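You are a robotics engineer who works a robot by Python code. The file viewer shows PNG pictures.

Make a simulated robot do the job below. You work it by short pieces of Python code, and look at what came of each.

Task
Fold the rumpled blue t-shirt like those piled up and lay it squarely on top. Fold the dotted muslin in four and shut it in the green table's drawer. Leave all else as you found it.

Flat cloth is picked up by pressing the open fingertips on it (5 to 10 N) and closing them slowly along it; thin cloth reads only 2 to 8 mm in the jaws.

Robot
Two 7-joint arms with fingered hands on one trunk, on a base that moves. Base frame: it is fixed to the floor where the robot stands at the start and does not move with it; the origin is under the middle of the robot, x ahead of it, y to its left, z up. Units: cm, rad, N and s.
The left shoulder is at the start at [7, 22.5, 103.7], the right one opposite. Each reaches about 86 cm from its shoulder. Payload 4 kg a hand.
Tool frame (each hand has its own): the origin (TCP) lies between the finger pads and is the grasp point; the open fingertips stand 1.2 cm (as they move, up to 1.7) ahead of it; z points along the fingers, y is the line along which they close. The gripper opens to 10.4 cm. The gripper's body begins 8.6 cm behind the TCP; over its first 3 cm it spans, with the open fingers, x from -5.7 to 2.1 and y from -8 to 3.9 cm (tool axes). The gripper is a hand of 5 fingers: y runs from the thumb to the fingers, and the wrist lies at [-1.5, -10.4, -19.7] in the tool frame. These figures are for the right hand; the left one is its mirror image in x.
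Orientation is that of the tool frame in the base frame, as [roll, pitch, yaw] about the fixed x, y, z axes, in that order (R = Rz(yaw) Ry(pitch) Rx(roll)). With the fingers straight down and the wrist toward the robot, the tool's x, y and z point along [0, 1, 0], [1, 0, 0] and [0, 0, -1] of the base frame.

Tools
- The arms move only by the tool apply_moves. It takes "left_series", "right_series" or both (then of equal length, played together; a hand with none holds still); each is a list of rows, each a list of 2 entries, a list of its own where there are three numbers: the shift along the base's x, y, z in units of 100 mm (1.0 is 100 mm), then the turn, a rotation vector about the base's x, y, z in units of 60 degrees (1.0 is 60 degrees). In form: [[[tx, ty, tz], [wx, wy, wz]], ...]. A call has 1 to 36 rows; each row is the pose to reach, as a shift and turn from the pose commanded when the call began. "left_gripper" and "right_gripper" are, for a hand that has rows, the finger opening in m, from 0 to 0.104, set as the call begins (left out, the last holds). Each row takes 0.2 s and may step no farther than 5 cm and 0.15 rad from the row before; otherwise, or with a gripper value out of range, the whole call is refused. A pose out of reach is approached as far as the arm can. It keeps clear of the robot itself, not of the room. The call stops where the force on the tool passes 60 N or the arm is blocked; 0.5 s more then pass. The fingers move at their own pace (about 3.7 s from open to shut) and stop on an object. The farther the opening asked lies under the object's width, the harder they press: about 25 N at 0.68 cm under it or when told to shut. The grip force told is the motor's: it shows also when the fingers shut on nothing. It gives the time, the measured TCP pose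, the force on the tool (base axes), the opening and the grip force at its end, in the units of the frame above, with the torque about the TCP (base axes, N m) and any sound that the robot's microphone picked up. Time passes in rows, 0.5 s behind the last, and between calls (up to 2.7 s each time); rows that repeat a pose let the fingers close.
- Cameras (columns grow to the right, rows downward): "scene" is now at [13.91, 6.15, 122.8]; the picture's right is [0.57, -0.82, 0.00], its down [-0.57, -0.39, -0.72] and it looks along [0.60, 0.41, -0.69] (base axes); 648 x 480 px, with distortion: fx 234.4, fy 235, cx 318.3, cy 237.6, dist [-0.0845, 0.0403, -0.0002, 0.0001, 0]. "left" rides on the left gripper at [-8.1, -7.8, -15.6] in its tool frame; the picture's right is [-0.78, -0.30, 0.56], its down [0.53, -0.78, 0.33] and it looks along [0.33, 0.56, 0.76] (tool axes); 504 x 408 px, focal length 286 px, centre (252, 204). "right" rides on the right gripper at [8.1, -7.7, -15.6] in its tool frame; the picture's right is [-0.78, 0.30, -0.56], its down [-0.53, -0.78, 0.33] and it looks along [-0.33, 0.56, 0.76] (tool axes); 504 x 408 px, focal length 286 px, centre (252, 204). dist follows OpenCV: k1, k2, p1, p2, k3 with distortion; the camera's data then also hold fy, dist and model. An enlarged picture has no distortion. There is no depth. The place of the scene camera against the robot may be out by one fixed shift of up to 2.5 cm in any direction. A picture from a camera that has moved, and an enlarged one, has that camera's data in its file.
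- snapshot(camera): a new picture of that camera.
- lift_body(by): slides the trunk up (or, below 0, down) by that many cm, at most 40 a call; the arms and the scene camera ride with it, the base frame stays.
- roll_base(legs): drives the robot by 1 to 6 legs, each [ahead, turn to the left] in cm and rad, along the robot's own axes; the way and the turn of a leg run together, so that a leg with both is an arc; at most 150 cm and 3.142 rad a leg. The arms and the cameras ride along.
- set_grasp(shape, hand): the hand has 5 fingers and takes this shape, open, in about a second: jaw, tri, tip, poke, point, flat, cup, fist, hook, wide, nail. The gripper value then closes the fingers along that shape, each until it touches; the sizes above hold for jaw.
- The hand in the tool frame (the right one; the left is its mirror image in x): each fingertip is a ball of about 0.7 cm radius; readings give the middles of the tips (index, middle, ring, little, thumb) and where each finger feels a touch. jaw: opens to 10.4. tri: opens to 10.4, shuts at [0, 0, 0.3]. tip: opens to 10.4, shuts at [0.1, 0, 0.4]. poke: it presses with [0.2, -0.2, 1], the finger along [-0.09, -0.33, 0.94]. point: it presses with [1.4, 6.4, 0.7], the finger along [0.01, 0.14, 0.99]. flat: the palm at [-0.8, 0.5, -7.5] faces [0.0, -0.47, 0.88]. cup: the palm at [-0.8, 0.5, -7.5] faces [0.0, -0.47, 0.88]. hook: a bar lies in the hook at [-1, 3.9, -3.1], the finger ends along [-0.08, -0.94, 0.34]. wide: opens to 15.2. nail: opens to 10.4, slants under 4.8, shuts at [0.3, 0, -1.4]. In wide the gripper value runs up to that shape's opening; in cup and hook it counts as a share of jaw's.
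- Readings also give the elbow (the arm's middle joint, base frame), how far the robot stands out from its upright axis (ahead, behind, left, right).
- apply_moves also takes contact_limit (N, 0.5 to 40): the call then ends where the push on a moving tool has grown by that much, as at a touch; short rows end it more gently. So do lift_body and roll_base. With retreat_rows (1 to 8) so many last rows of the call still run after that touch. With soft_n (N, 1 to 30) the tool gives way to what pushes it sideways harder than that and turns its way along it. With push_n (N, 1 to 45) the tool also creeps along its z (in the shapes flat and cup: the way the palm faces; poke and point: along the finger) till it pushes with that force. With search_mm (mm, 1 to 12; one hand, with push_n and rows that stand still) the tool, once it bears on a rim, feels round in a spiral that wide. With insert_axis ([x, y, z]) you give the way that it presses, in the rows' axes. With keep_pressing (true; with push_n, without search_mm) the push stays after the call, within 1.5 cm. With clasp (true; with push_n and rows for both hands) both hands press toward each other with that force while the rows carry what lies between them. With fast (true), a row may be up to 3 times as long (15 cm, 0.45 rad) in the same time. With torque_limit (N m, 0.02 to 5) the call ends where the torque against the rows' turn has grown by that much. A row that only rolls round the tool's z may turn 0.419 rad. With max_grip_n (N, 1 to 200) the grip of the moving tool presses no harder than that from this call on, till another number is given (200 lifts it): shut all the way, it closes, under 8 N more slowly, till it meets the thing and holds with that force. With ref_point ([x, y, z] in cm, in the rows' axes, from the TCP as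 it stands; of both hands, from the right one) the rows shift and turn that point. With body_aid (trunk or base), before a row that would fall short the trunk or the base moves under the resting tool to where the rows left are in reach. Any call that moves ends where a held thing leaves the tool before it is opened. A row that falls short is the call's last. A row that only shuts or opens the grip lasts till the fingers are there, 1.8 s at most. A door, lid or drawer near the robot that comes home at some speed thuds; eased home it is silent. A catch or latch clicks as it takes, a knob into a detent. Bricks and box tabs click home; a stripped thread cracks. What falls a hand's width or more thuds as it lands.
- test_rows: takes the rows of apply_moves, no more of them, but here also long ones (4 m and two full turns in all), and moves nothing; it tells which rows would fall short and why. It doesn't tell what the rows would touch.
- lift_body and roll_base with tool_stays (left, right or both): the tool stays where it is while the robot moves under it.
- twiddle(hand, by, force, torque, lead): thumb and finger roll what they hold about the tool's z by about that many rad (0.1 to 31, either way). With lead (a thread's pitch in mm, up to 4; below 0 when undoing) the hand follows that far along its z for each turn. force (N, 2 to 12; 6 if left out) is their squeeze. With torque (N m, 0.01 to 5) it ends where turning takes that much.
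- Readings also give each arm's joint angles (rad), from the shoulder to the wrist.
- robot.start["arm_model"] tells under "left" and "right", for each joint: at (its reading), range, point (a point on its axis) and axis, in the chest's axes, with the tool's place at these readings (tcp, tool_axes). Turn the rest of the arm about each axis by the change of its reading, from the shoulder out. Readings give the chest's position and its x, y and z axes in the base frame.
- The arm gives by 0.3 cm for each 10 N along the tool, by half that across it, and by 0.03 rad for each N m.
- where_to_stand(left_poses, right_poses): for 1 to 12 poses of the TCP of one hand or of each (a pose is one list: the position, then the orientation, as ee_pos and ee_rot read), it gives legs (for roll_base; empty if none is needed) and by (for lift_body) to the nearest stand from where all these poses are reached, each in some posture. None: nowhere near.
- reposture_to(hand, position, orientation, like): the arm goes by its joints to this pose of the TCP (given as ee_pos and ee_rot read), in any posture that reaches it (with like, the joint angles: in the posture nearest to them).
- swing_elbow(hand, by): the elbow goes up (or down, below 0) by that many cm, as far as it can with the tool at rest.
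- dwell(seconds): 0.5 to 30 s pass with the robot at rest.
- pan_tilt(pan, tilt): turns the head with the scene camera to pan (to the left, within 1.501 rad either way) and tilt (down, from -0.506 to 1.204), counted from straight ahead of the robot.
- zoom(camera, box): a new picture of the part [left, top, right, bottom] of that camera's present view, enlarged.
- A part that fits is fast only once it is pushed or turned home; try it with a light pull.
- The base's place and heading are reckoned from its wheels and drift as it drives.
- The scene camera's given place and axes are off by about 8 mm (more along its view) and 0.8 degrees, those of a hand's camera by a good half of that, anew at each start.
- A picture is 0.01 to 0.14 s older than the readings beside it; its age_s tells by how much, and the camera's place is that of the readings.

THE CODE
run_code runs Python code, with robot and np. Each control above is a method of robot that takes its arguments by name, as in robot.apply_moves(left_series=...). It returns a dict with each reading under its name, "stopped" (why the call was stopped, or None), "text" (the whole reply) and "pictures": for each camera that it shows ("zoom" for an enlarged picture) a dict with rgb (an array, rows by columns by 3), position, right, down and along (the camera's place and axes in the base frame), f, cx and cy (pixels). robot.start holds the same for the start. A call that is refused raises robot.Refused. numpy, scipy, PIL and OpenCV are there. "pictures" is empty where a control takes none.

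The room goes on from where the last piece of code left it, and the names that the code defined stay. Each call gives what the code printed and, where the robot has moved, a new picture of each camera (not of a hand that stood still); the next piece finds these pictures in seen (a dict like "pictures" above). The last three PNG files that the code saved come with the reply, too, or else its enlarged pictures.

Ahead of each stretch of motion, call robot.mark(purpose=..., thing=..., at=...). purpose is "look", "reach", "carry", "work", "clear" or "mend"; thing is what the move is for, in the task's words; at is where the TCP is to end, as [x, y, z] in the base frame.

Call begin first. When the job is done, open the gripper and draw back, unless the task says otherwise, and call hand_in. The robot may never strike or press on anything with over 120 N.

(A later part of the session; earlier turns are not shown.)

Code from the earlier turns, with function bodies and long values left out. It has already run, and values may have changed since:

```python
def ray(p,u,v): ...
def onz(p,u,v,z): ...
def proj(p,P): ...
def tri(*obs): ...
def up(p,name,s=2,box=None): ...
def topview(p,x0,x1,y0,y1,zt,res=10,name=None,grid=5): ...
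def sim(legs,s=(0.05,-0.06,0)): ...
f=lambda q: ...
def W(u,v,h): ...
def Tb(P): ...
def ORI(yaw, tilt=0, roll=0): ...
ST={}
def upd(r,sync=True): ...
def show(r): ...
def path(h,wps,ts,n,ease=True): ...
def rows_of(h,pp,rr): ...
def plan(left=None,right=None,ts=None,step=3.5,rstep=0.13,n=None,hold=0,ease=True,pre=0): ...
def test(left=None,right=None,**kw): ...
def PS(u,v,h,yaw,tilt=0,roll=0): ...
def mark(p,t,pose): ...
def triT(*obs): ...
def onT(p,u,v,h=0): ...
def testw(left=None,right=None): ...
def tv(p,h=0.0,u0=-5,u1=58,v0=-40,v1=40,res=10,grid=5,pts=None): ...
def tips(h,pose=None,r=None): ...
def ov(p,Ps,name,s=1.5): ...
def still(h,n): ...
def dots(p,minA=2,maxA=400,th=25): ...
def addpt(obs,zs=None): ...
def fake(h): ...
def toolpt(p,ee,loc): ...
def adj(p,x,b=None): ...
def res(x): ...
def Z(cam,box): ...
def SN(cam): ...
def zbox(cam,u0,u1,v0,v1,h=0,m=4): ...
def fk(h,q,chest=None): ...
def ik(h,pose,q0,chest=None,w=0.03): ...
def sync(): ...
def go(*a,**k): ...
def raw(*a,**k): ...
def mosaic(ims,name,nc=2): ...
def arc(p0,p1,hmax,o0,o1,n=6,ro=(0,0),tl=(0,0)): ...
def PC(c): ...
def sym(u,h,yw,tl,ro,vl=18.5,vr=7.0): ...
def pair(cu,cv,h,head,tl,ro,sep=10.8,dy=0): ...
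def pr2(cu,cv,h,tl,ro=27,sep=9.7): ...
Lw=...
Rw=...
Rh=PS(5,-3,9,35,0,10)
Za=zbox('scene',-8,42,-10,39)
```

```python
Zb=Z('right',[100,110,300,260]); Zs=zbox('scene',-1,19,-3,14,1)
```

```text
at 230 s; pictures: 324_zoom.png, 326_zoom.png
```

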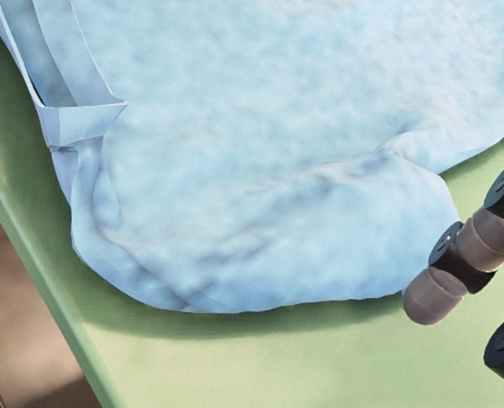

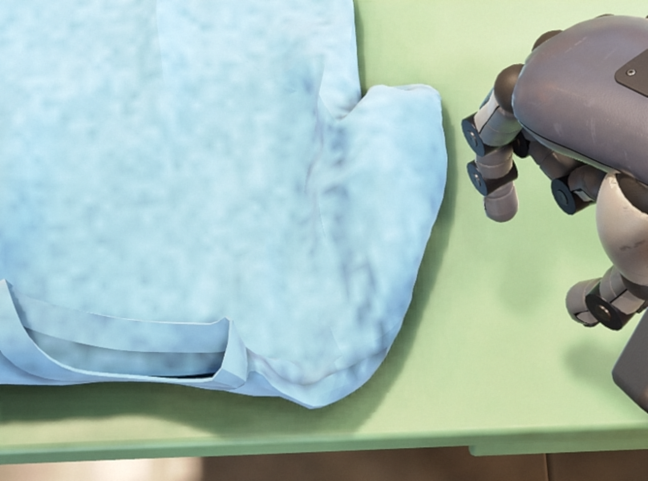

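```python
print(triT((Zb,200,310),(Zs,385,345)),onT(Zs,385,345,1.5),onT(Zs,410,300,1.5),onT(Zs,350,393,1.5))
Rg=PS(5.6,3.9,2.0,62,20,0)
mark('mend','blue t-shirt',Rg)
r=go(right=[PS(4.6,1.2,5,55,17,2),PS(5.0,2.9,2.2,62,20,0),Rg],step=1.6)
print([Tb(x) for x in tips('right')[[0,4]]])
Zb=Z('right',[150,150,350,350])
```

```text
(array([3.9, 3. , 0.4]), [0.27, 0.27]) [3.28 3.07 1.5 ] [5.2  1.93 1.5 ] [1.32 4.59 1.5 ]
t=231.8 stopped=None
 left: T[ 4.2  26.57  2.34] F[-1.3, -0.2, 0.6] w=0.0 g=24.8 q=[-0.83  1.25 -0.1   2.16  0.74  0.13  0.58] elb=[-26.23  58.53  32.  ]
 right: T[5.58 3.86 1.97] F[-0.1, -0.4, 1.1] w=3.76 g=0.0 q=[ 0.87  0.81 -1.72  2.19  0.06 -0.51  0.86] elb=[ -5.53 -41.23  24.7 ]
  > right joints allow a turn about the tool's z of: [2.269, -2.967]
[array([6.79, 6.05, 2.56]), array([4.51, 1.86, 0.84])]
at 232 s; pictures: scene, right, 329_zoom.png
```

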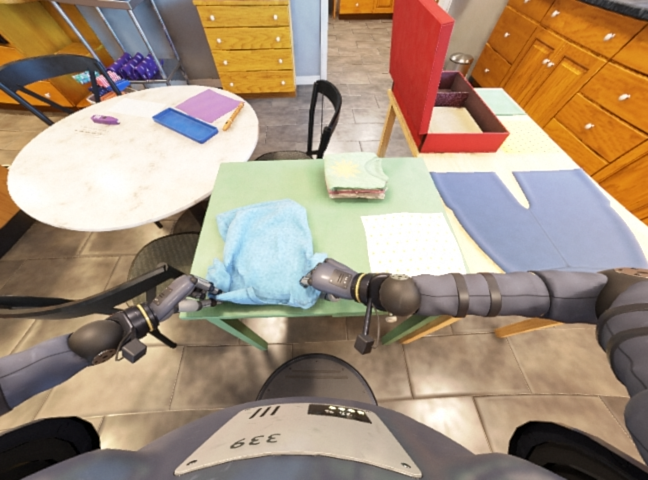

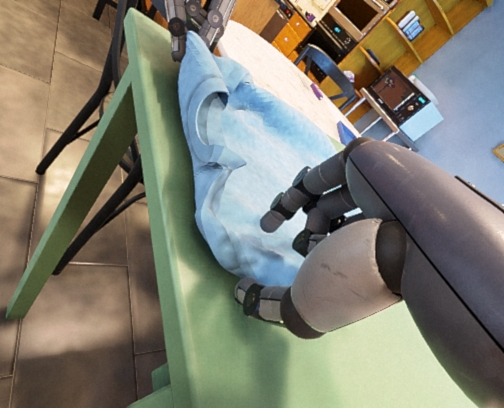

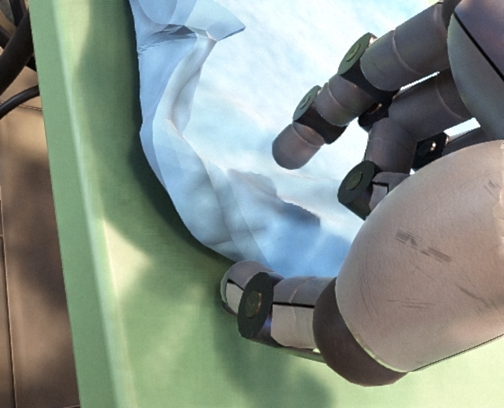

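```python
r=go(right=[PS(5.6,3.9,1.3,62,16,0)],rg=0,n=5,hold=5,ease=False)
print(r['right_fingertips'])
if r['right_grasp_force']>10:
    Lw=[PS(9,26.5,13,-16,18,-32),PS(19,26.8,28,-14,10,-38),PS(32,27,39,-12,5,-42)]
    Rw=[PS(9.5,3,13,50,16,8),PS(19,2.3,28,35,14,20),PS(32,2.2,39.5,22,12,30)]
    mark('mend','blue t-shirt',Lw[-1])
    r=go(left=Lw,right=Rw,step=3.2)
    Za=Z('scene',[150,40,420,265])
```

```text
t=234.3 stopped=None
 left: T[ 4.17 26.57  2.35] F[-1.3, -0.3, 0.5] w=0.0 g=25.1 q=[-0.83  1.25 -0.1   2.16  0.74  0.13  0.58] elb=[-26.23  58.53  32.  ]
 right: T[5.62 3.96 1.45] F[0.5, -1.7, 3.3] w=0.0 g=18.1 q=[ 0.94  0.77 -1.76  2.19  0.17 -0.58  0.84] elb=[ -3.68 -40.29  25.5 ]
  > right joints allow a turn about the tool's z of: [2.094, -2.793]
  right_touch: [None, None, None, None, [0.22, -1.43, 1.26]]
[[0.04, 0.68, 0.53], [-0.76, -0.44, -4.75], [-2.58, -0.77, -5.52], [-3.57, -0.86, -6.24], [0.07, -0.91, 0.39]]
t=239.1 stopped=None
 left: T[32.12 26.98 38.94] F[-0.6, -1.1, 1.1] w=0.0 g=24.9 q=[-0.87  2.1   0.92  1.54  2.53 -0.71  0.14] elb=[-5.53 54.24 51.2 ]
 right: T[32.01  2.23 39.32] F[-1.0, -0.6, 0.4] w=0.0 g=25.5 q=[ 1.7   0.61 -1.38  1.56  1.62 -0.86  0.69] elb=[  4.49 -36.21  44.7 ]
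  > left joints allow a turn about the tool's z of: [0.524, -1.92]
  > right joints allow a turn about the tool's z of: [2.269, -1.745]
at 239 s; pictures: scene, right, left, 335_zoom.png
```

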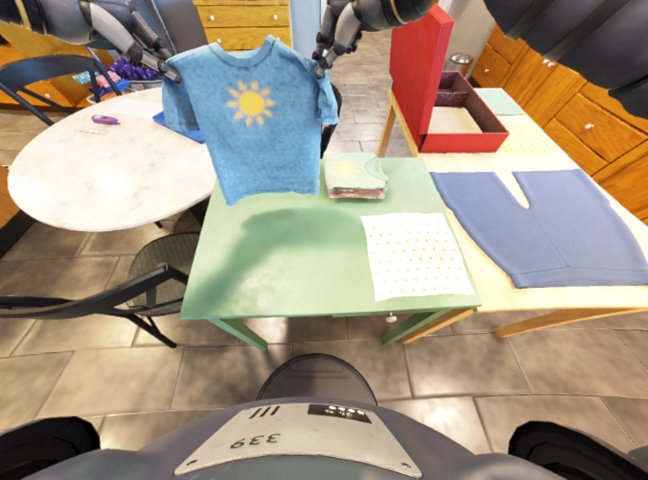

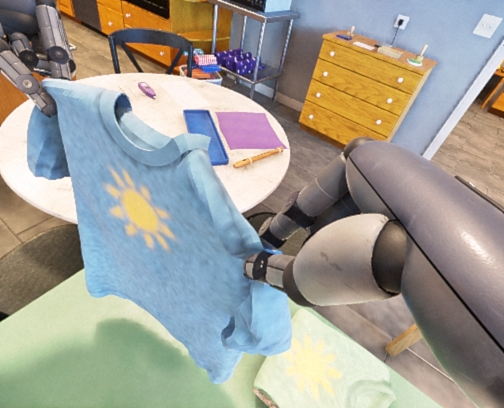

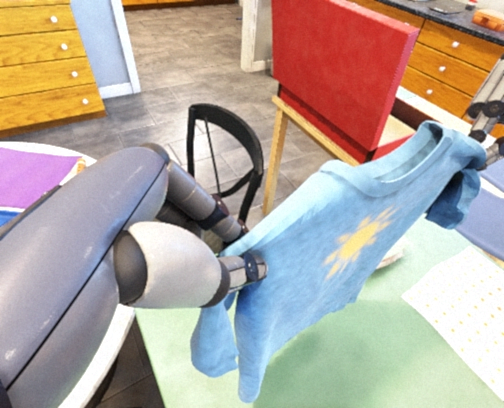

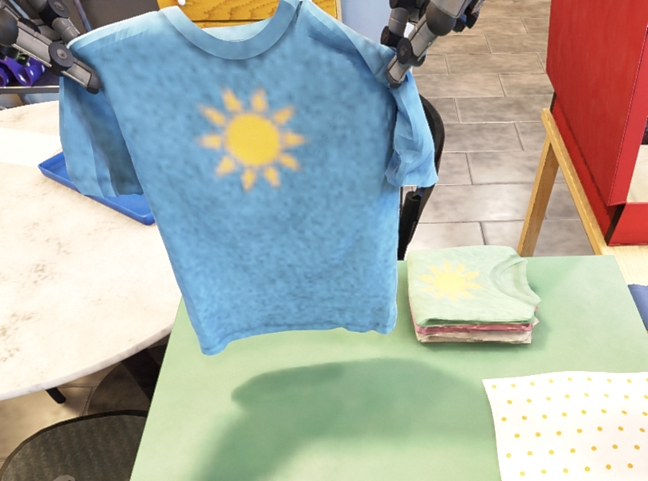

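```python
def both(u,h,t): return PS(u,28.0,h,-12-4*t,5+17*t,-42+10*t),PS(u,2.7,h+0.4*(1-t),22-4*t,12+10*t,30)
seq=[both(47,34,0),both(40,29.8,0.1),both(31,23.5,0.3),both(19,13.5,0.6),both(10.5,6,0.85),both(5.3,2.3,1)]
Lw=[s[0] for s in seq]; Rw=[s[1] for s in seq]
mark('mend','blue t-shirt',Lw[-1])
testw(left=Lw,right=Rw)
r=go(left=Lw[:1],right=Rw[:1],step=2.5,quiet=True)
r=go(left=Lw[1:],right=Rw[1:],step=3.0)
Za=zbox('scene',-8,42,-10,39)
tv(Za,0.8,-8,42,-12,40,15).save('a.png')
```

```text
left hand would fall short: row 1, 2, 4, 5, 6 (row 1: joint 1, 5 at its end (1 is at the shoulder); short by 4.1 cm and 0.0 rad; another posture of the arm reaches the last pose; with body_aid the robot looks for a place from which the rows are in reach)
Traceback (most recent call last):
  File "code102", line 7, in <module>
    r=go(left=Lw[:1],right=Rw[:1],step=2.5,quiet=True)
  File "code41", line 9, in go
    r=_go2(*a,**k); sync(); return r
  File "code15", line 14, in go
    raise RuntimeError('not moved: '+t)
RuntimeError: not moved: left hand would fall short: row 6, 7, 8 (row 6: joint 1, 5 at its end (1 is at the shoulder); short by 1.1 cm and 0.0 rad; another posture of the arm reaches the last pose; with body_aid the robot looks for a place from which the rows are in reach)
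left fingertips at the last pose, as now bent (base frame): [[99.1, 84.2, 118.0], [98.1, 89.3, 122.0], [98.0, 91.0, 121.4], [98.1, 92.2, 120.9], [97.8, 84.4, 117.9]]
right fingertips at the last pose, as now bent (base frame): [[102.4, 60.3, 118.4], [102.8, 55.8, 123.1], [103.5, 54.2, 122.8], [104.1, 53.1, 122.6], [101.3, 59.4, 118.1]]
at 240 s; pictures: scene
```

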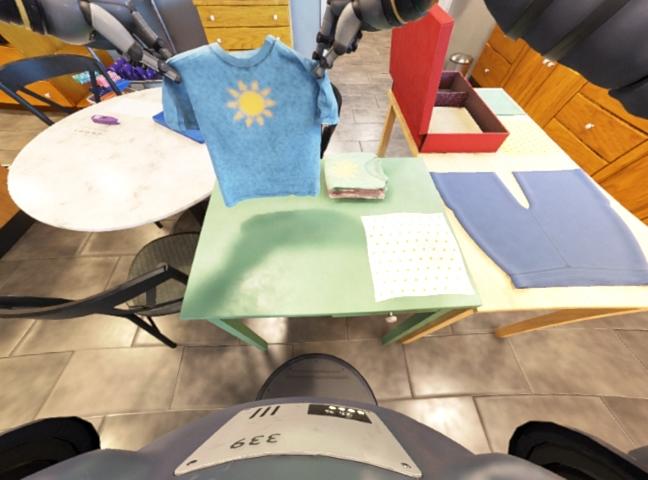

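```python
def mk(u0,yl,tl,rl,ye,te,re):
    def both(u,h,t): return PS(u,28.0,h,yl+(ye-yl)*t,tl+(te-tl)*t,rl+(re-rl)*t),PS(u,2.7,h+0.4*(1-t),22-4*t,12+10*t,30)
    return [both(u0,34,0),both(u0-6.5,29.8,0.1),both(30,23,0.3),both(19,13.5,0.6),both(10.5,6,0.85),both(5.3,2.3,1)]
for a in [(44,-12,5,-42,-16,20,-32),(44,-12,20,-42,-16,22,-32),(44,0,0,-25,-10,15,-25),(44,10,-5,-30,0,10,-25),(44,-30,20,-30,-20,20,-30),(44,-12,-10,-50,-16,5,-40),(44,10,15,-45,0,20,-35)]:
    seq=mk(*a); out,_=plan([s[0] for s in seq],[s[1] for s in seq],step=3.6)
    print(a,len(out['left_series']),robot.test_rows(**out)['text'].split('\n')[0][:200])
```

```text
(44, -12, 5, -42, -16, 20, -32) 24 left hand would fall short: row 5, 6, 7, 17, 18, 19, 20, 21, 22, 23, 24 (row 5: joint 1, 5 at its end (1 is at the shoulder); short by 0.4 cm and 0.0 rad; another posture of the arm reaches the last p
(44, -12, 20, -42, -16, 22, -32) 24 left hand would fall short: row 5, 6, 7, 8, 9, 10, 11, 12, 13, 14, 15, 16, 17, 18, 19, 20, 21, 22, 23, 24 (row 5: joint 1, 5 at its end (1 is at the shoulder); short by 1.4 cm and 0.035 rad; another p
(44, 0, 0, -25, -10, 15, -25) 24 left hand would fall short: row 23 (row 23: joint 1 at its end (1 is at the shoulder); short by 0.8 cm and 0.0 rad; another posture of the arm reaches the last pose; with body_aid the robot looks for 
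(44, 10, -5, -30, 0, 10, -25) 24 left hand would fall short: row 23, 24 (row 23: joint 1 at its end (1 is at the shoulder); short by 1.6 cm and 0.017 rad; another posture of the arm reaches the last pose; with body_aid the robot look
(44, -30, 20, -30, -20, 20, -30) 24 left hand would fall short: row 5, 6, 7, 8, 9, 10, 11, 12, 13, 14, 15, 16, 17, 18, 19, 20, 21, 22, 23, 24 (row 5: joint 1, 5 at its end (1 is at the shoulder); short by 1.9 cm and 0.087 rad; another p
(44, -12, -10, -50, -16, 5, -40) 24 left hand would fall short: row 5, 6, 7, 8, 19, 20, 21, 22, 23, 24 (row 5: joint 1, 5 at its end (1 is at the shoulder); short by 1.9 cm and 0.052 rad; another posture of the arm reaches the last pose
(44, 10, 15, -45, 0, 20, -35) 24 left hand would fall short: row 20, 21, 22, 23, 24 (row 20: joint 1 at its end (1 is at the shoulder); short by 0.5 cm and 0.0 rad; another posture of the arm reaches the last pose; with body_aid the
at 241 s; pictures: scene
```

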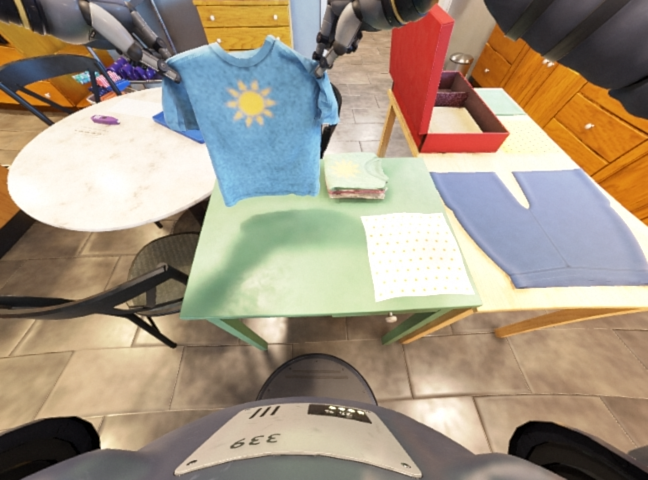

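```python
good=None
for a in [(45,0,0,-25,-16,10,-28),(45,0,0,-25,-20,5,-25),(45,0,-3,-22,-25,10,-25),(44,0,0,-25,-16,0,-25),(44,0,0,-20,-30,5,-20),(44,0,-5,-20,-30,-5,-20)]:
    seq=mk(*a); out,_=plan([s[0] for s in seq],[s[1] for s in seq],step=3.2)
    t=robot.test_rows(**out)['text'].split('\n')[0][:160]; print(a,len(out['left_series']),t)
    if t.startswith('every'): good=seq; break
if good:
    mark('mend','blue t-shirt',good[-1][0])
    r=go(left=[s[0] for s in good],right=[s[1] for s in good],step=3.2)
    Za=zbox('scene',-8,42,-10,39)
    tv(Za,0.8,-8,42,-12,40,15).save('a.png')
```

```text
(45, 0, 0, -25, -16, 10, -28) 30 every row is in reach
t=247.3 stopped=None
 left: T[ 5.27 28.    2.35] F[-1.2, -2.0, 1.3] w=0.0 g=25.4 q=[-1.16  2.05 -0.09  2.21  1.85  0.67 -0.02] elb=[-5.3  55.82 44.7 ]
 right: T[5.32 2.62 2.28] F[-0.1, -1.0, 0.6] w=0.0 g=25.1 q=[ 0.3   0.85 -1.29  2.23 -0.4  -0.58  1.58] elb=[-16.32 -41.8   18.6 ]
  > left joints allow a turn about the tool's z of: [0.175, -0.349]
  > right joints allow a turn about the tool's z of: [1.745, -5.236]
at 248 s; pictures: scene, right, left, a.png
```

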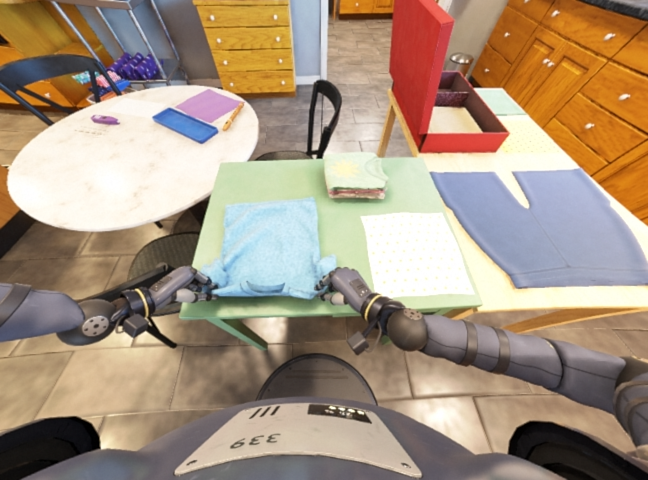

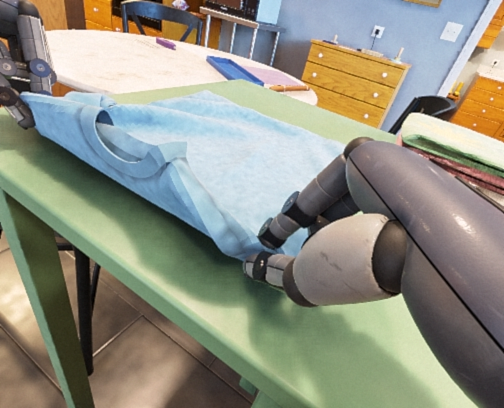

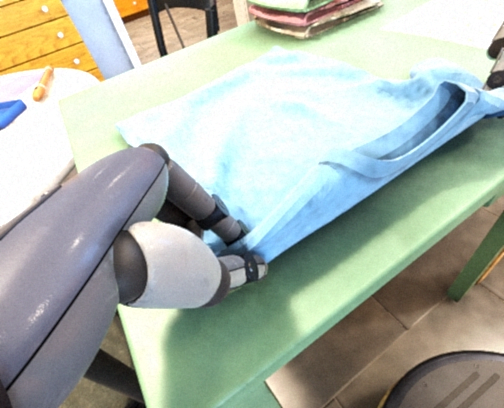

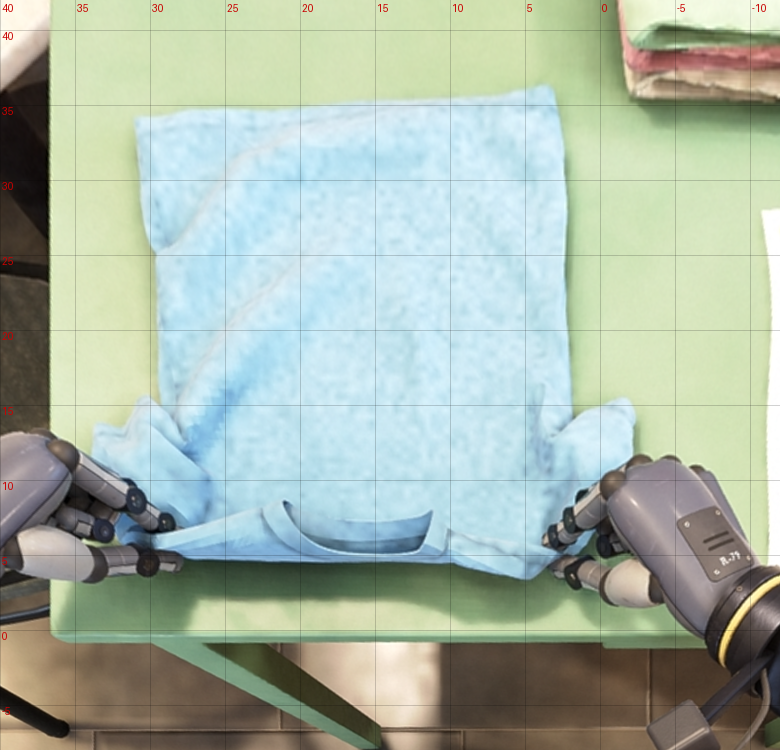

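```python
Lw=[PS(5.0,27.8,2.6,-16,10,-28),PS(2.2,26.6,2.4,-20,4,-28),PS(-0.6,26,2.2,-24,-2,-28),PS(-1,28,8,-28,-8,-25)]
Rw=[PS(5.0,2.8,2.6,18,20,30),PS(2.2,4,2.4,20,10,30),PS(-0.6,4.6,2.2,22,2,30),PS(-1,2.5,8,28,-4,25)]
out,_=plan(Lw,Rw,ts=[4,7,10,14],n=14,ease=False); print(robot.test_rows(**out)['text'].split('\n')[0])
```

```text
every row is in reach
at 248 s; pictures: scene
```

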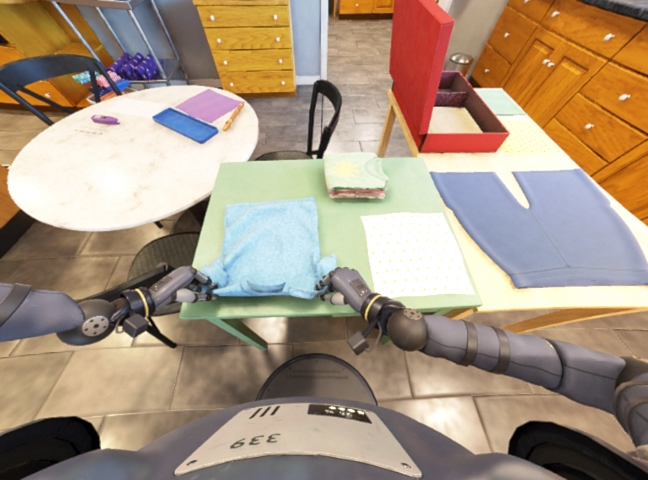

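```python
Lw=[PS(5.2,27.6,2.6,-16,10,-28),PS(3.2,25.2,2.4,-20,4,-28),PS(-1.2,23.5,2.0,-24,-2,-28),PS(-1,26,9,-28,-8,-25)]
Rw=[PS(5.2,3.0,2.6,18,20,30),PS(3.2,5.5,2.4,20,10,30),PS(-1.2,7.2,2.0,22,2,30),PS(-1,4.5,9,28,-4,25)]
mark('work','blue t-shirt',Lw[2])
r=go(left=Lw,right=Rw,lg=2.4,rg=2.4,ts=[4,7,11,15],n=15,ease=False)
Za=zbox('scene',-8,42,-10,39)
tv(Za,0.8,-8,42,-12,40,15).save('a.png')
```

```text
Traceback (most recent call last):
  File "code106", line 5, in <module>
    r=go(left=Lw,right=Rw,lg=2.4,rg=2.4,ts=[4,7,11,15],n=15,ease=False)
  File "code41", line 9, in go
    r=_go2(*a,**k); sync(); return r
  File "code15", line 14, in go
    raise RuntimeError('not moved: '+t)
RuntimeError: not moved: left hand would fall short: row 7, 8, 9, 10, 11 (row 7: joint 1 at its end (1 is at the shoulder); short by 0.6 cm and 0.017 rad; another posture of the arm reaches the last pose; with body_aid the robot looks for a place from which the rows are in reach)
left fingertips at the last pose, as now bent (base frame): [[51.7, 75.4, 92.7], [52.7, 78.7, 98.2], [53.1, 80.5, 98.1], [53.4, 81.8, 98.0], [50.5, 75.9, 92.9]]
right fingertips at the last pose, as now bent (base frame): [[54.5, 55.3, 92.8], [56.1, 52.0, 98.2], [57.0, 50.4, 98.1], [57.7, 49.3, 98.0], [53.5, 54.3, 92.9]]
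at 248 s; pictures: scene
```

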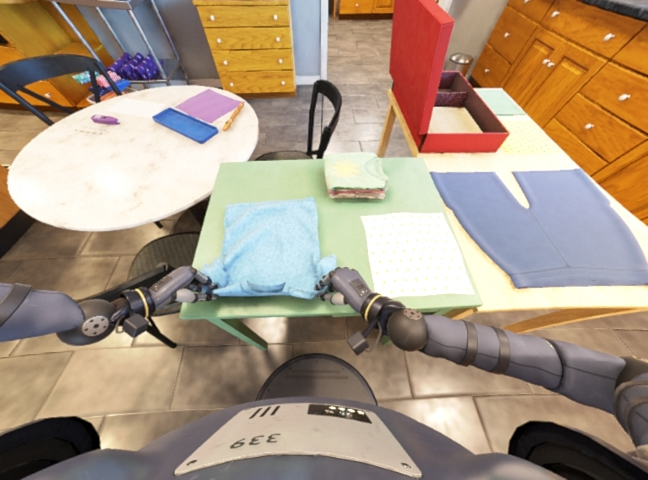

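```python
Lw=[PS(5.0,27.8,2.6,-16,10,-28),PS(2.2,26.6,2.4,-20,4,-28),PS(-0.6,26,2.2,-24,-2,-28),PS(-1,29,10,-28,-8,-25)]
Rw=[PS(5.4,3.2,2.6,18,20,30),PS(4.2,7.5,2.4,20,10,30),PS(-1.5,9.5,2.0,22,2,30),PS(-1,5,9,28,-4,25)]
mark('work','blue t-shirt',Lw[2])
r=go(left=Lw,right=Rw,lg=2.4,rg=2.4,ts=[4,8,12,16],n=16,ease=False)
Za=zbox('scene',-8,42,-10,39)
tv(Za,0.8,-8,42,-12,40,15).save('a.png')
```

```text
t=251.5 stopped=None
 left: T[-0.98 29.03  9.97] F[1.5, -1.9, -0.6] w=2.62 g=0.1 q=[-0.55  2.27 -0.48  2.44  1.6   0.25  0.36] elb=[-7.72 52.33 57.3 ]
 right: T[-1.02  5.05  9.1 ] F[-0.2, -0.1, -0.6] w=2.65 g=0.1 q=[ 0.76  0.7  -1.41  2.48  0.49 -1.2   1.31] elb=[ -5.23 -38.45  21.5 ]
  > left joints allow a turn about the tool's z of: [0.0, 0.0]
  > right joints allow a turn about the tool's z of: [1.571, -0.873]
at 252 s; pictures: scene, right, left, a.png
```

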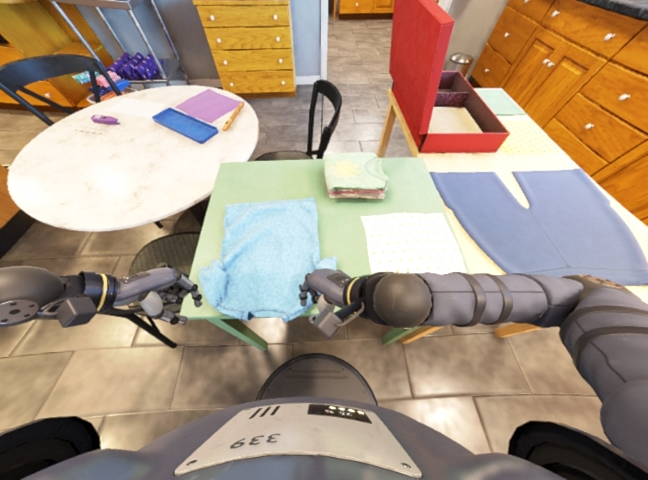

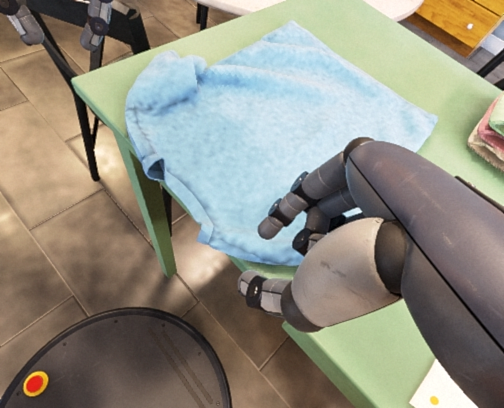

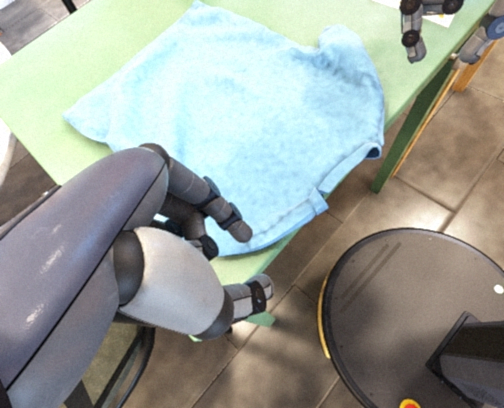

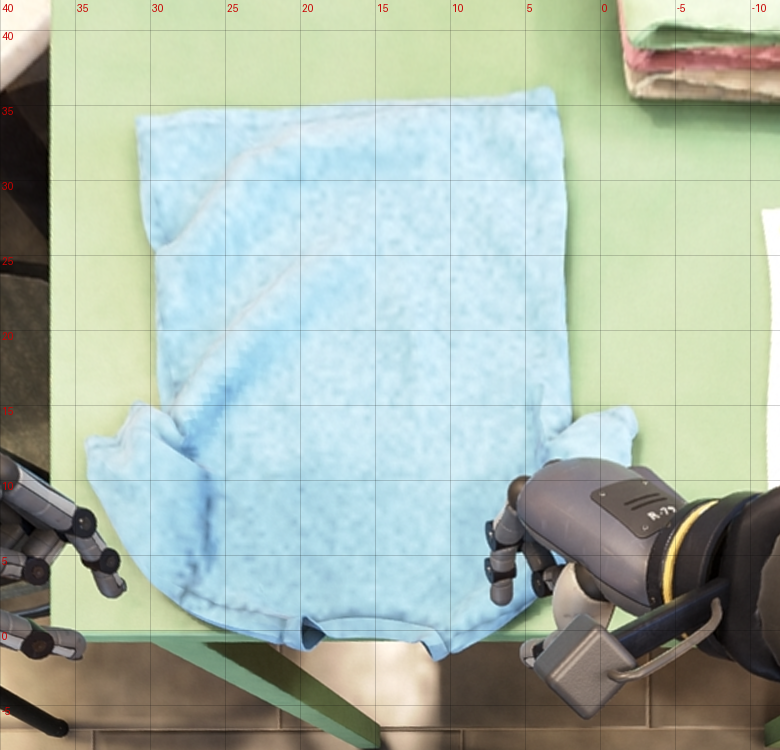

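```python
ps=PS(32.2,29.2,9,-88,0,0); qn,e=ik('left',ps,np.array([0.96,0.52,-0.81,0.9,1.56,-1.4,-1.46])); qc=np.array(ST['left_joint angles']); print(qn,e)
for s in np.linspace(0,1,7):
    p,R_,pts=fk('left',qc+(qn-qc)*s); print(Tb(p),Tb(pts[3]),Tb(pts[5]))
mark('reach','blue t-shirt',ps)
try:
    r=robot.reposture_to(hand='left',position=[float(a) for a in ps[0]],orientation=[float(a) for a in ps[1].as_euler('xyz')],like=[float(a) for a in qn]); upd(r); show(r)
except robot.Refused as e: print('refused',e)
```

```text
[ 0.98  0.66 -0.77  1.08  1.6  -1.49 -1.29] 0.0
[-0.94 29.02  9.95] [-7.64 52.34 57.21] [-3.36 41.34 28.47]
[ 7.44 37.9   8.08] [-14.32  57.19  52.46] [ 1.2  46.56 27.74]
[13.39 44.57  6.41] [-17.81  59.7   44.85] [ 5.56 50.75 26.44]
[18.18 47.03  4.29] [-17.12  59.65  36.45] [10.76 52.79 24.6 ]
[23.12 44.58  2.91] [-12.45  57.06  29.53] [17.53 51.78 23.34]
[28.2  38.03  4.13] [-5.11 52.15 25.96] [25.54 47.35 24.3 ]
[32.2 29.2  9. ] [ 2.86 45.35 26.68] [33.33 39.69 28.73]
t=255.2 stopped=None
 left: T[32.2  29.25  9.06] F[1.1, 0.0, 1.1] w=2.62 g=0.0 q=[ 0.97  0.65 -0.74  1.08  1.57 -1.51 -1.29] elb=[ 2.85 45.05 26.4 ]
 right: T[-1.03  5.03  9.04] F[0.1, -0.7, 0.5] w=2.65 g=0.0 q=[ 0.75  0.7  -1.41  2.48  0.49 -1.2   1.31] elb=[ -5.23 -38.45  21.5 ]
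at 255 s; pictures: scene, left
```

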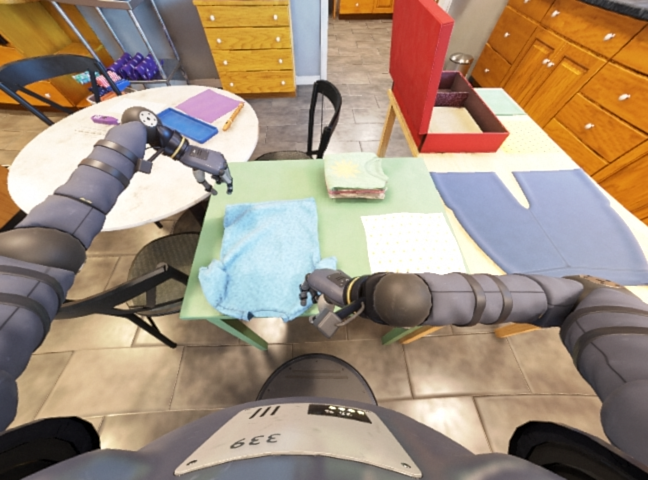

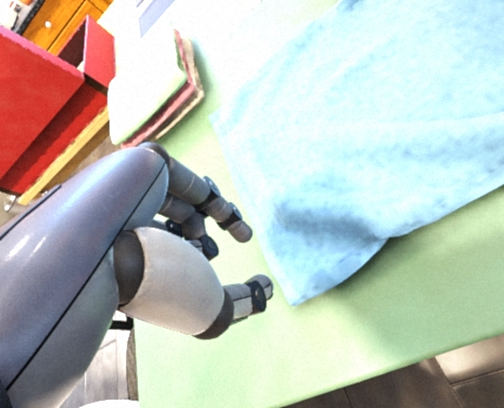

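```python
Lh=PS(32.3,29.3,4.5,-85,0); Rh=PS(10.2,32.0,5.5,100,0)
mark('reach','blue t-shirt',Rh)
r=go(left=[PS(32.2,29.25,7,-87),Lh],right=[PS(5,19,9.5,65,-2,12),Rh],lg=3.0,rg=3.4,step=3.2)
Lc_,Rc_=PC('left'),PC('right')
mosaic([tv(Lc_,0.8,23,38,22,37,30,grid=1),tv(Rc_,1.5,1,16,23,38,30,grid=1)],'b.png')
print([Tb(x) for x in tips('left')[[0,4]]],[Tb(x) for x in tips('right')[[0,4]]])
```

```text
t=258.6 stopped=None
 left: T[32.27 29.31  4.43] F[0.1, -0.6, 1.9] w=3.03 g=0.0 q=[ 0.9   0.62 -0.73  1.02  1.55 -1.42 -1.34] elb=[ 2.14 44.35 24.6 ]
 right: T[10.23 32.    5.54] F[0.5, -1.3, 0.1] w=3.55 g=0.1 q=[ 1.14 -0.28 -1.55  1.14  1.41 -0.92 -0.46] elb=[ 6.   -8.14 27.6 ]
  > left joints allow a turn about the tool's z of: [0.698, -1.745]
  > right joints allow a turn about the tool's z of: [1.047, -0.175]
[array([32.48, 27.13,  4.06]), array([32.06, 31.57,  4.04])] [array([ 9.77, 34.26,  5.16]), array([10.66, 29.54,  5.21])]
at 259 s; pictures: scene, right, left, b.png
```

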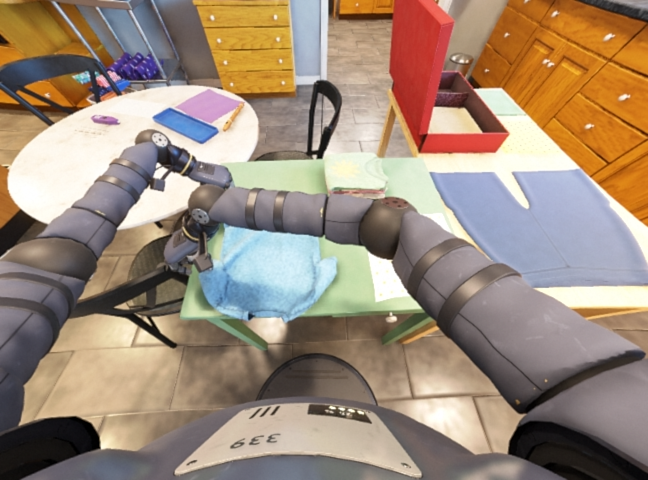

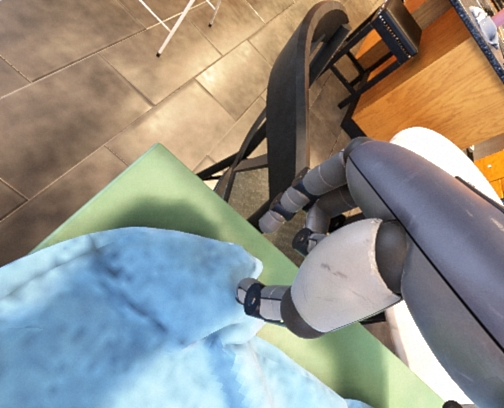

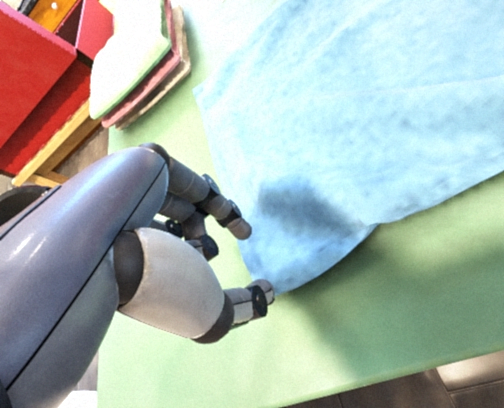

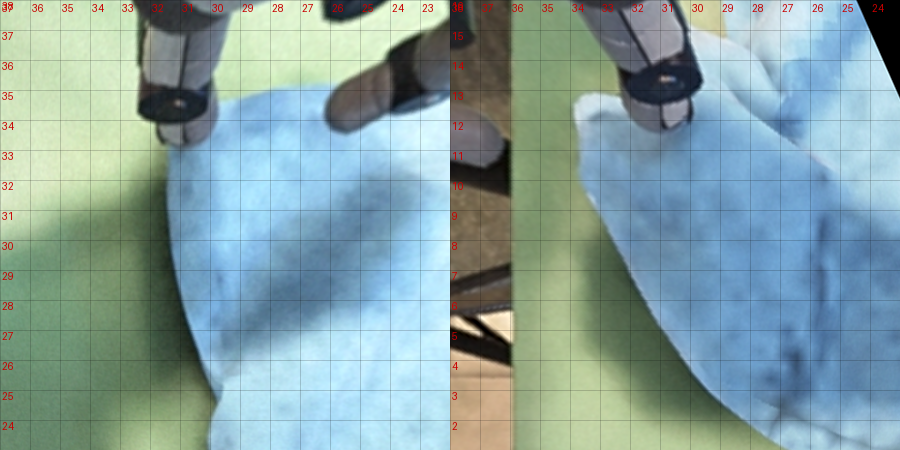

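```python
Lg=PS(32.6,29.7,0.93,-85,0); Rg=PS(10.2,32.45,1.25,102,-2)
mark('reach','blue t-shirt',Rg)
r=go(left=[PS(32.55,29.7,2.2,-85),Lg],right=[PS(10.2,32.5,2.6,102,-2),Rg],rg=2.7,ts=[2.5,5],n=5,ease=False)
mark('work','blue t-shirt',Rg)
r=raw(['left','right'],4,lg=0,rg=0)
Zb=Z('right',[170,170,340,340]); Zc=Z('left',[180,170,350,340])
```

```text
Traceback (most recent call last):
  File "code110", line 4, in <module>
    r=go(left=[PS(32.55,29.7,2.2,-85),Lg],right=[PS(10.2,32.5,2.6,102,-2),Rg],rg=2.7,ts=[2.5,5],n=5,ease=False)
  File "code41", line 9, in go
    r=_go2(*a,**k); sync(); return r
  File "code15", line 14, in go
    raise RuntimeError('not moved: '+t)
RuntimeError: not moved: right hand would fall short: row 3, 4, 5 (row 3: the arm would meet the robot's body; short by 0.6 cm and 0.0 rad; the last pose is in reach with the trunk moved by -5.0 cm; with body_aid the robot looks for a place from which the rows are in reach)
left fingertips at the last pose, as now bent (base frame): [[84.5, 82.1, 84.7], [84.8, 84.9, 89.9], [86.2, 85.5, 90.6], [87.3, 85.9, 91.3], [83.4, 86.5, 84.9]]
right fingertips at the last pose, as now bent (base frame): [[60.5, 86.1, 84.9], [62.2, 84.0, 90.1], [63.9, 84.2, 90.9], [64.9, 84.6, 91.6], [62.2, 81.5, 85.2]]
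at 259 s; pictures: scene
```

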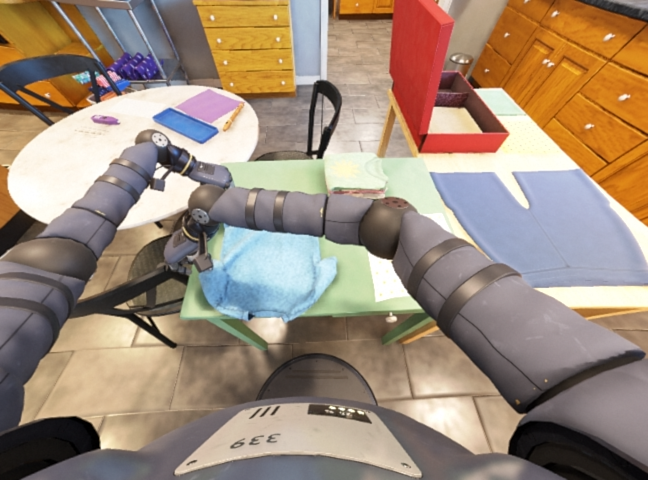

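```python
for yw,ro in((100,-15),(92,-15),(85,-10)):
    Rg=PS(10.2,32.45,1.25,yw,0,ro); Rw=[PS(10.2,32.5,2.6,yw,0,ro),Rg]; Lw=[PS(32.55,29.7,2.2,-85),Lg]
    out,_=plan(Lw,Rw,ts=[2.5,5],n=5,ease=False); t=robot.test_rows(**out)['text'].split('\n')[0][:120]; print(yw,ro,t)
    if t.startswith('every'): break
r=go(left=Lw,right=Rw,rg=2.7,ts=[2.5,5],n=5,ease=False)
mark('work','blue t-shirt',Rg)
r=raw(['left','right'],4,lg=0,rg=0)
Zb=Z('right',[170,170,340,340]); Zc=Z('left',[180,170,350,340])
```

```text
100 -15 every row is in reach
t=260.0 stopped=None
 left: T[32.59 29.64  1.08] F[0.0, -1.4, 3.8] w=3.06 g=0.0 q=[ 0.88  0.59 -0.74  0.92  1.54 -1.38 -1.41] elb=[ 2.4 43.3 23.8]
 right: T[10.15 32.45  1.24] F[1.0, -0.4, 1.6] w=2.64 g=0.0 q=[ 1.02 -0.24 -1.61  1.26  0.95 -0.82 -0.3 ] elb=[ 4.35 -9.11 23.8 ]
  > left joints allow a turn about the tool's z of: [0.524, -2.094]
  > right joints allow a turn about the tool's z of: [0.698, -0.349]
t=263.1 stopped=None
 left: T[32.57 29.68  0.98] F[0.9, -1.3, 1.3] w=0.0 g=25.3 q=[ 0.88  0.59 -0.74  0.92  1.54 -1.38 -1.41] elb=[ 2.4 43.3 23.7]
 right: T[10.17 32.44  1.25] F[0.8, -0.5, 1.6] w=0.0 g=25.2 q=[ 1.02 -0.24 -1.61  1.26  0.95 -0.82 -0.3 ] elb=[ 4.35 -9.11 23.9 ]
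  > left joints allow a turn about the tool's z of: [0.524, -2.094]
  > right joints allow a turn about the tool's z of: [0.698, -0.349]
at 263 s; pictures: scene, right, left, 376_zoom.png, 377_zoom.png
```

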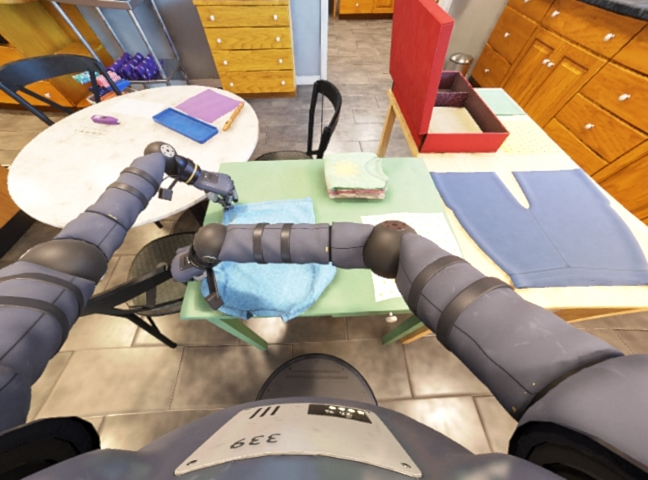

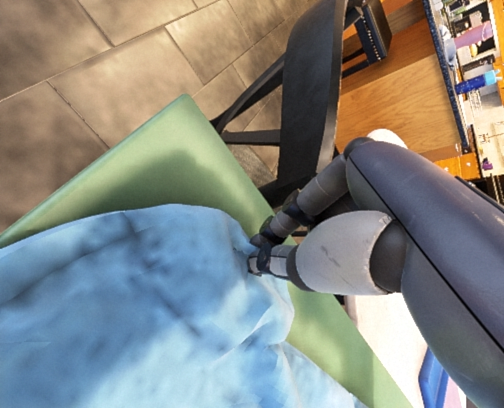

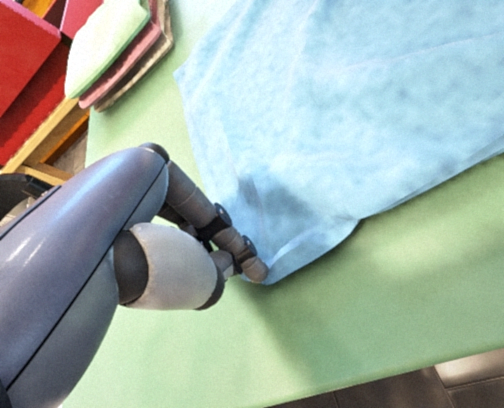

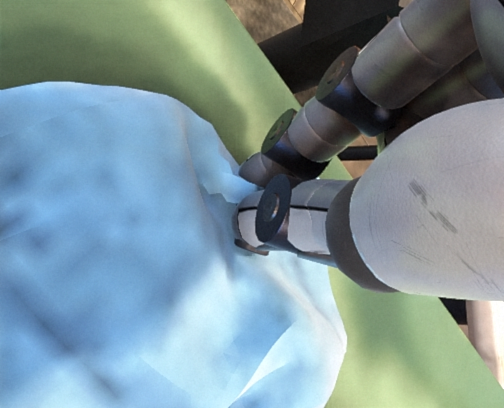

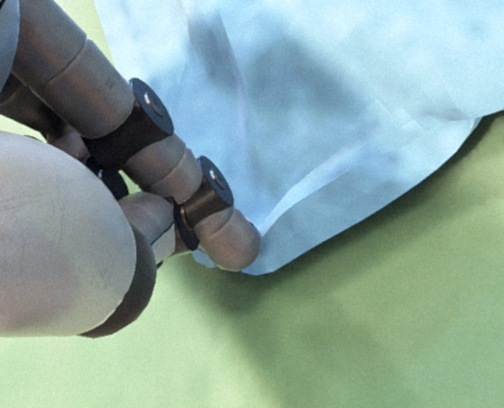

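```python
print(ST['left_fingertips'])
mark('mend','blue t-shirt',W(32.6,30.5,4.5))
r=go(left=[PS(32.6,29.8,2.6,-85),PS(32.6,30.6,4.6,-85)],lg=3.4,ts=[2,7],n=7,ease=False)
Lc_=PC('left'); Za=zbox('scene',-8,42,-10,39)
mosaic([tv(Lc_,0.8,23,38,22,37,30,grid=1),tv(Za,0.8,23,38,22,37,30,grid=1)],'b.png')
tv(Za,0.8,-8,42,-12,40,15).save('a.png')
print([Tb(x) for x in tips('left')[[0,4]]])
```

```text
[[-0.45, -1.26, -0.3], [0.86, -0.19, -5.47], [2.51, -0.77, -6.38], [3.6, -0.6, -6.89], [0.6, 0.69, -0.31]]
t=265.0 stopped=None
 left: T[32.67 30.54  4.61] F[0.5, -1.1, -0.8] w=3.42 g=0.1 q=[ 0.91  0.63 -0.72  0.99  1.54 -1.44 -1.35] elb=[ 2.27 44.53 24.9 ]
 right: T[10.17 32.44  1.24] F[0.8, -0.5, 1.5] w=0.0 g=25.3 q=[ 1.02 -0.24 -1.61  1.26  0.95 -0.82 -0.3 ] elb=[ 4.35 -9.11 23.9 ]
  > left joints allow a turn about the tool's z of: [0.698, -2.618]
[array([32.95, 28.12,  4.12]), array([32.49, 32.99,  4.35])]
at 265 s; pictures: scene, left, b.png, a.png
```

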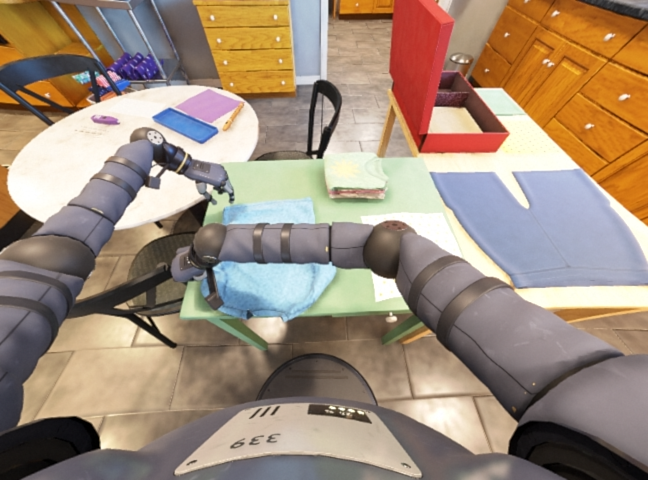

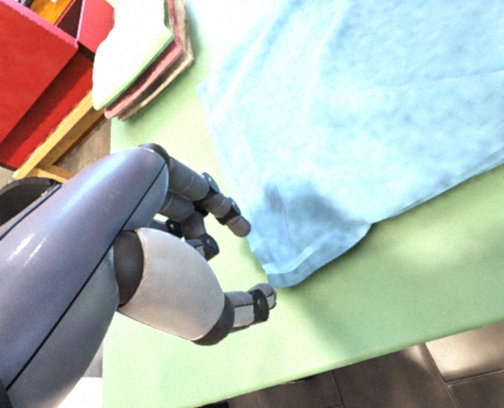

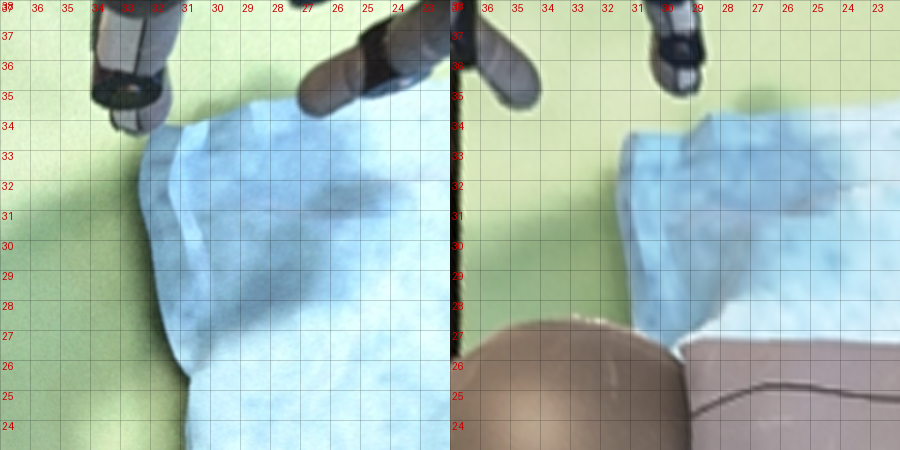

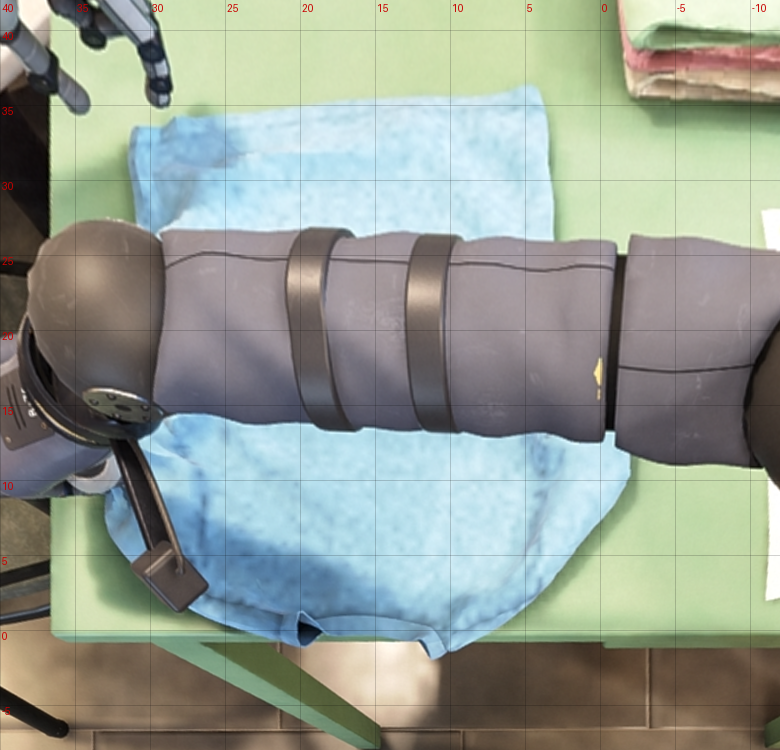

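```python
Lg=PS(31.8,30.4,0.95,-86,0)
r=go(left=[PS(31.9,30.4,2.2,-86),Lg],ts=[2.5,5],n=5,ease=False,quiet=True)
mark('work','blue t-shirt',Lg)
r=raw(['left'],5,lg=0,push_n=6,max_grip_n=14)
print(r['left_fingertips'])
Zc=Z('left',[180,170,350,340])
```

```text
t=269.6 stopped=None
 left: T[31.78 30.43  1.04] F[-0.7, 0.0, 6.5] w=0.0 g=13.9 q=[ 0.86  0.61 -0.72  0.95  1.54 -1.4  -1.43] elb=[ 1.77 43.9  23.6 ]
 right: T[10.1  32.42  1.27] F[1.1, -0.3, 1.4] w=0.0 g=25.2 q=[ 1.02 -0.24 -1.61  1.26  0.95 -0.82 -0.3 ] elb=[ 4.35 -9.11 23.8 ]
  > left joints allow a turn about the tool's z of: [0.524, -2.094]
  left_touch: [None, None, None, None, [-0.32, -1.35, 1.31]]
[[-0.13, 0.41, 0.34], [0.93, -0.29, -5.83], [2.51, -0.5, -6.53], [3.68, -0.5, -7.06], [-0.02, -0.84, 0.46]]
at 270 s; pictures: scene, left, 388_zoom.png
```

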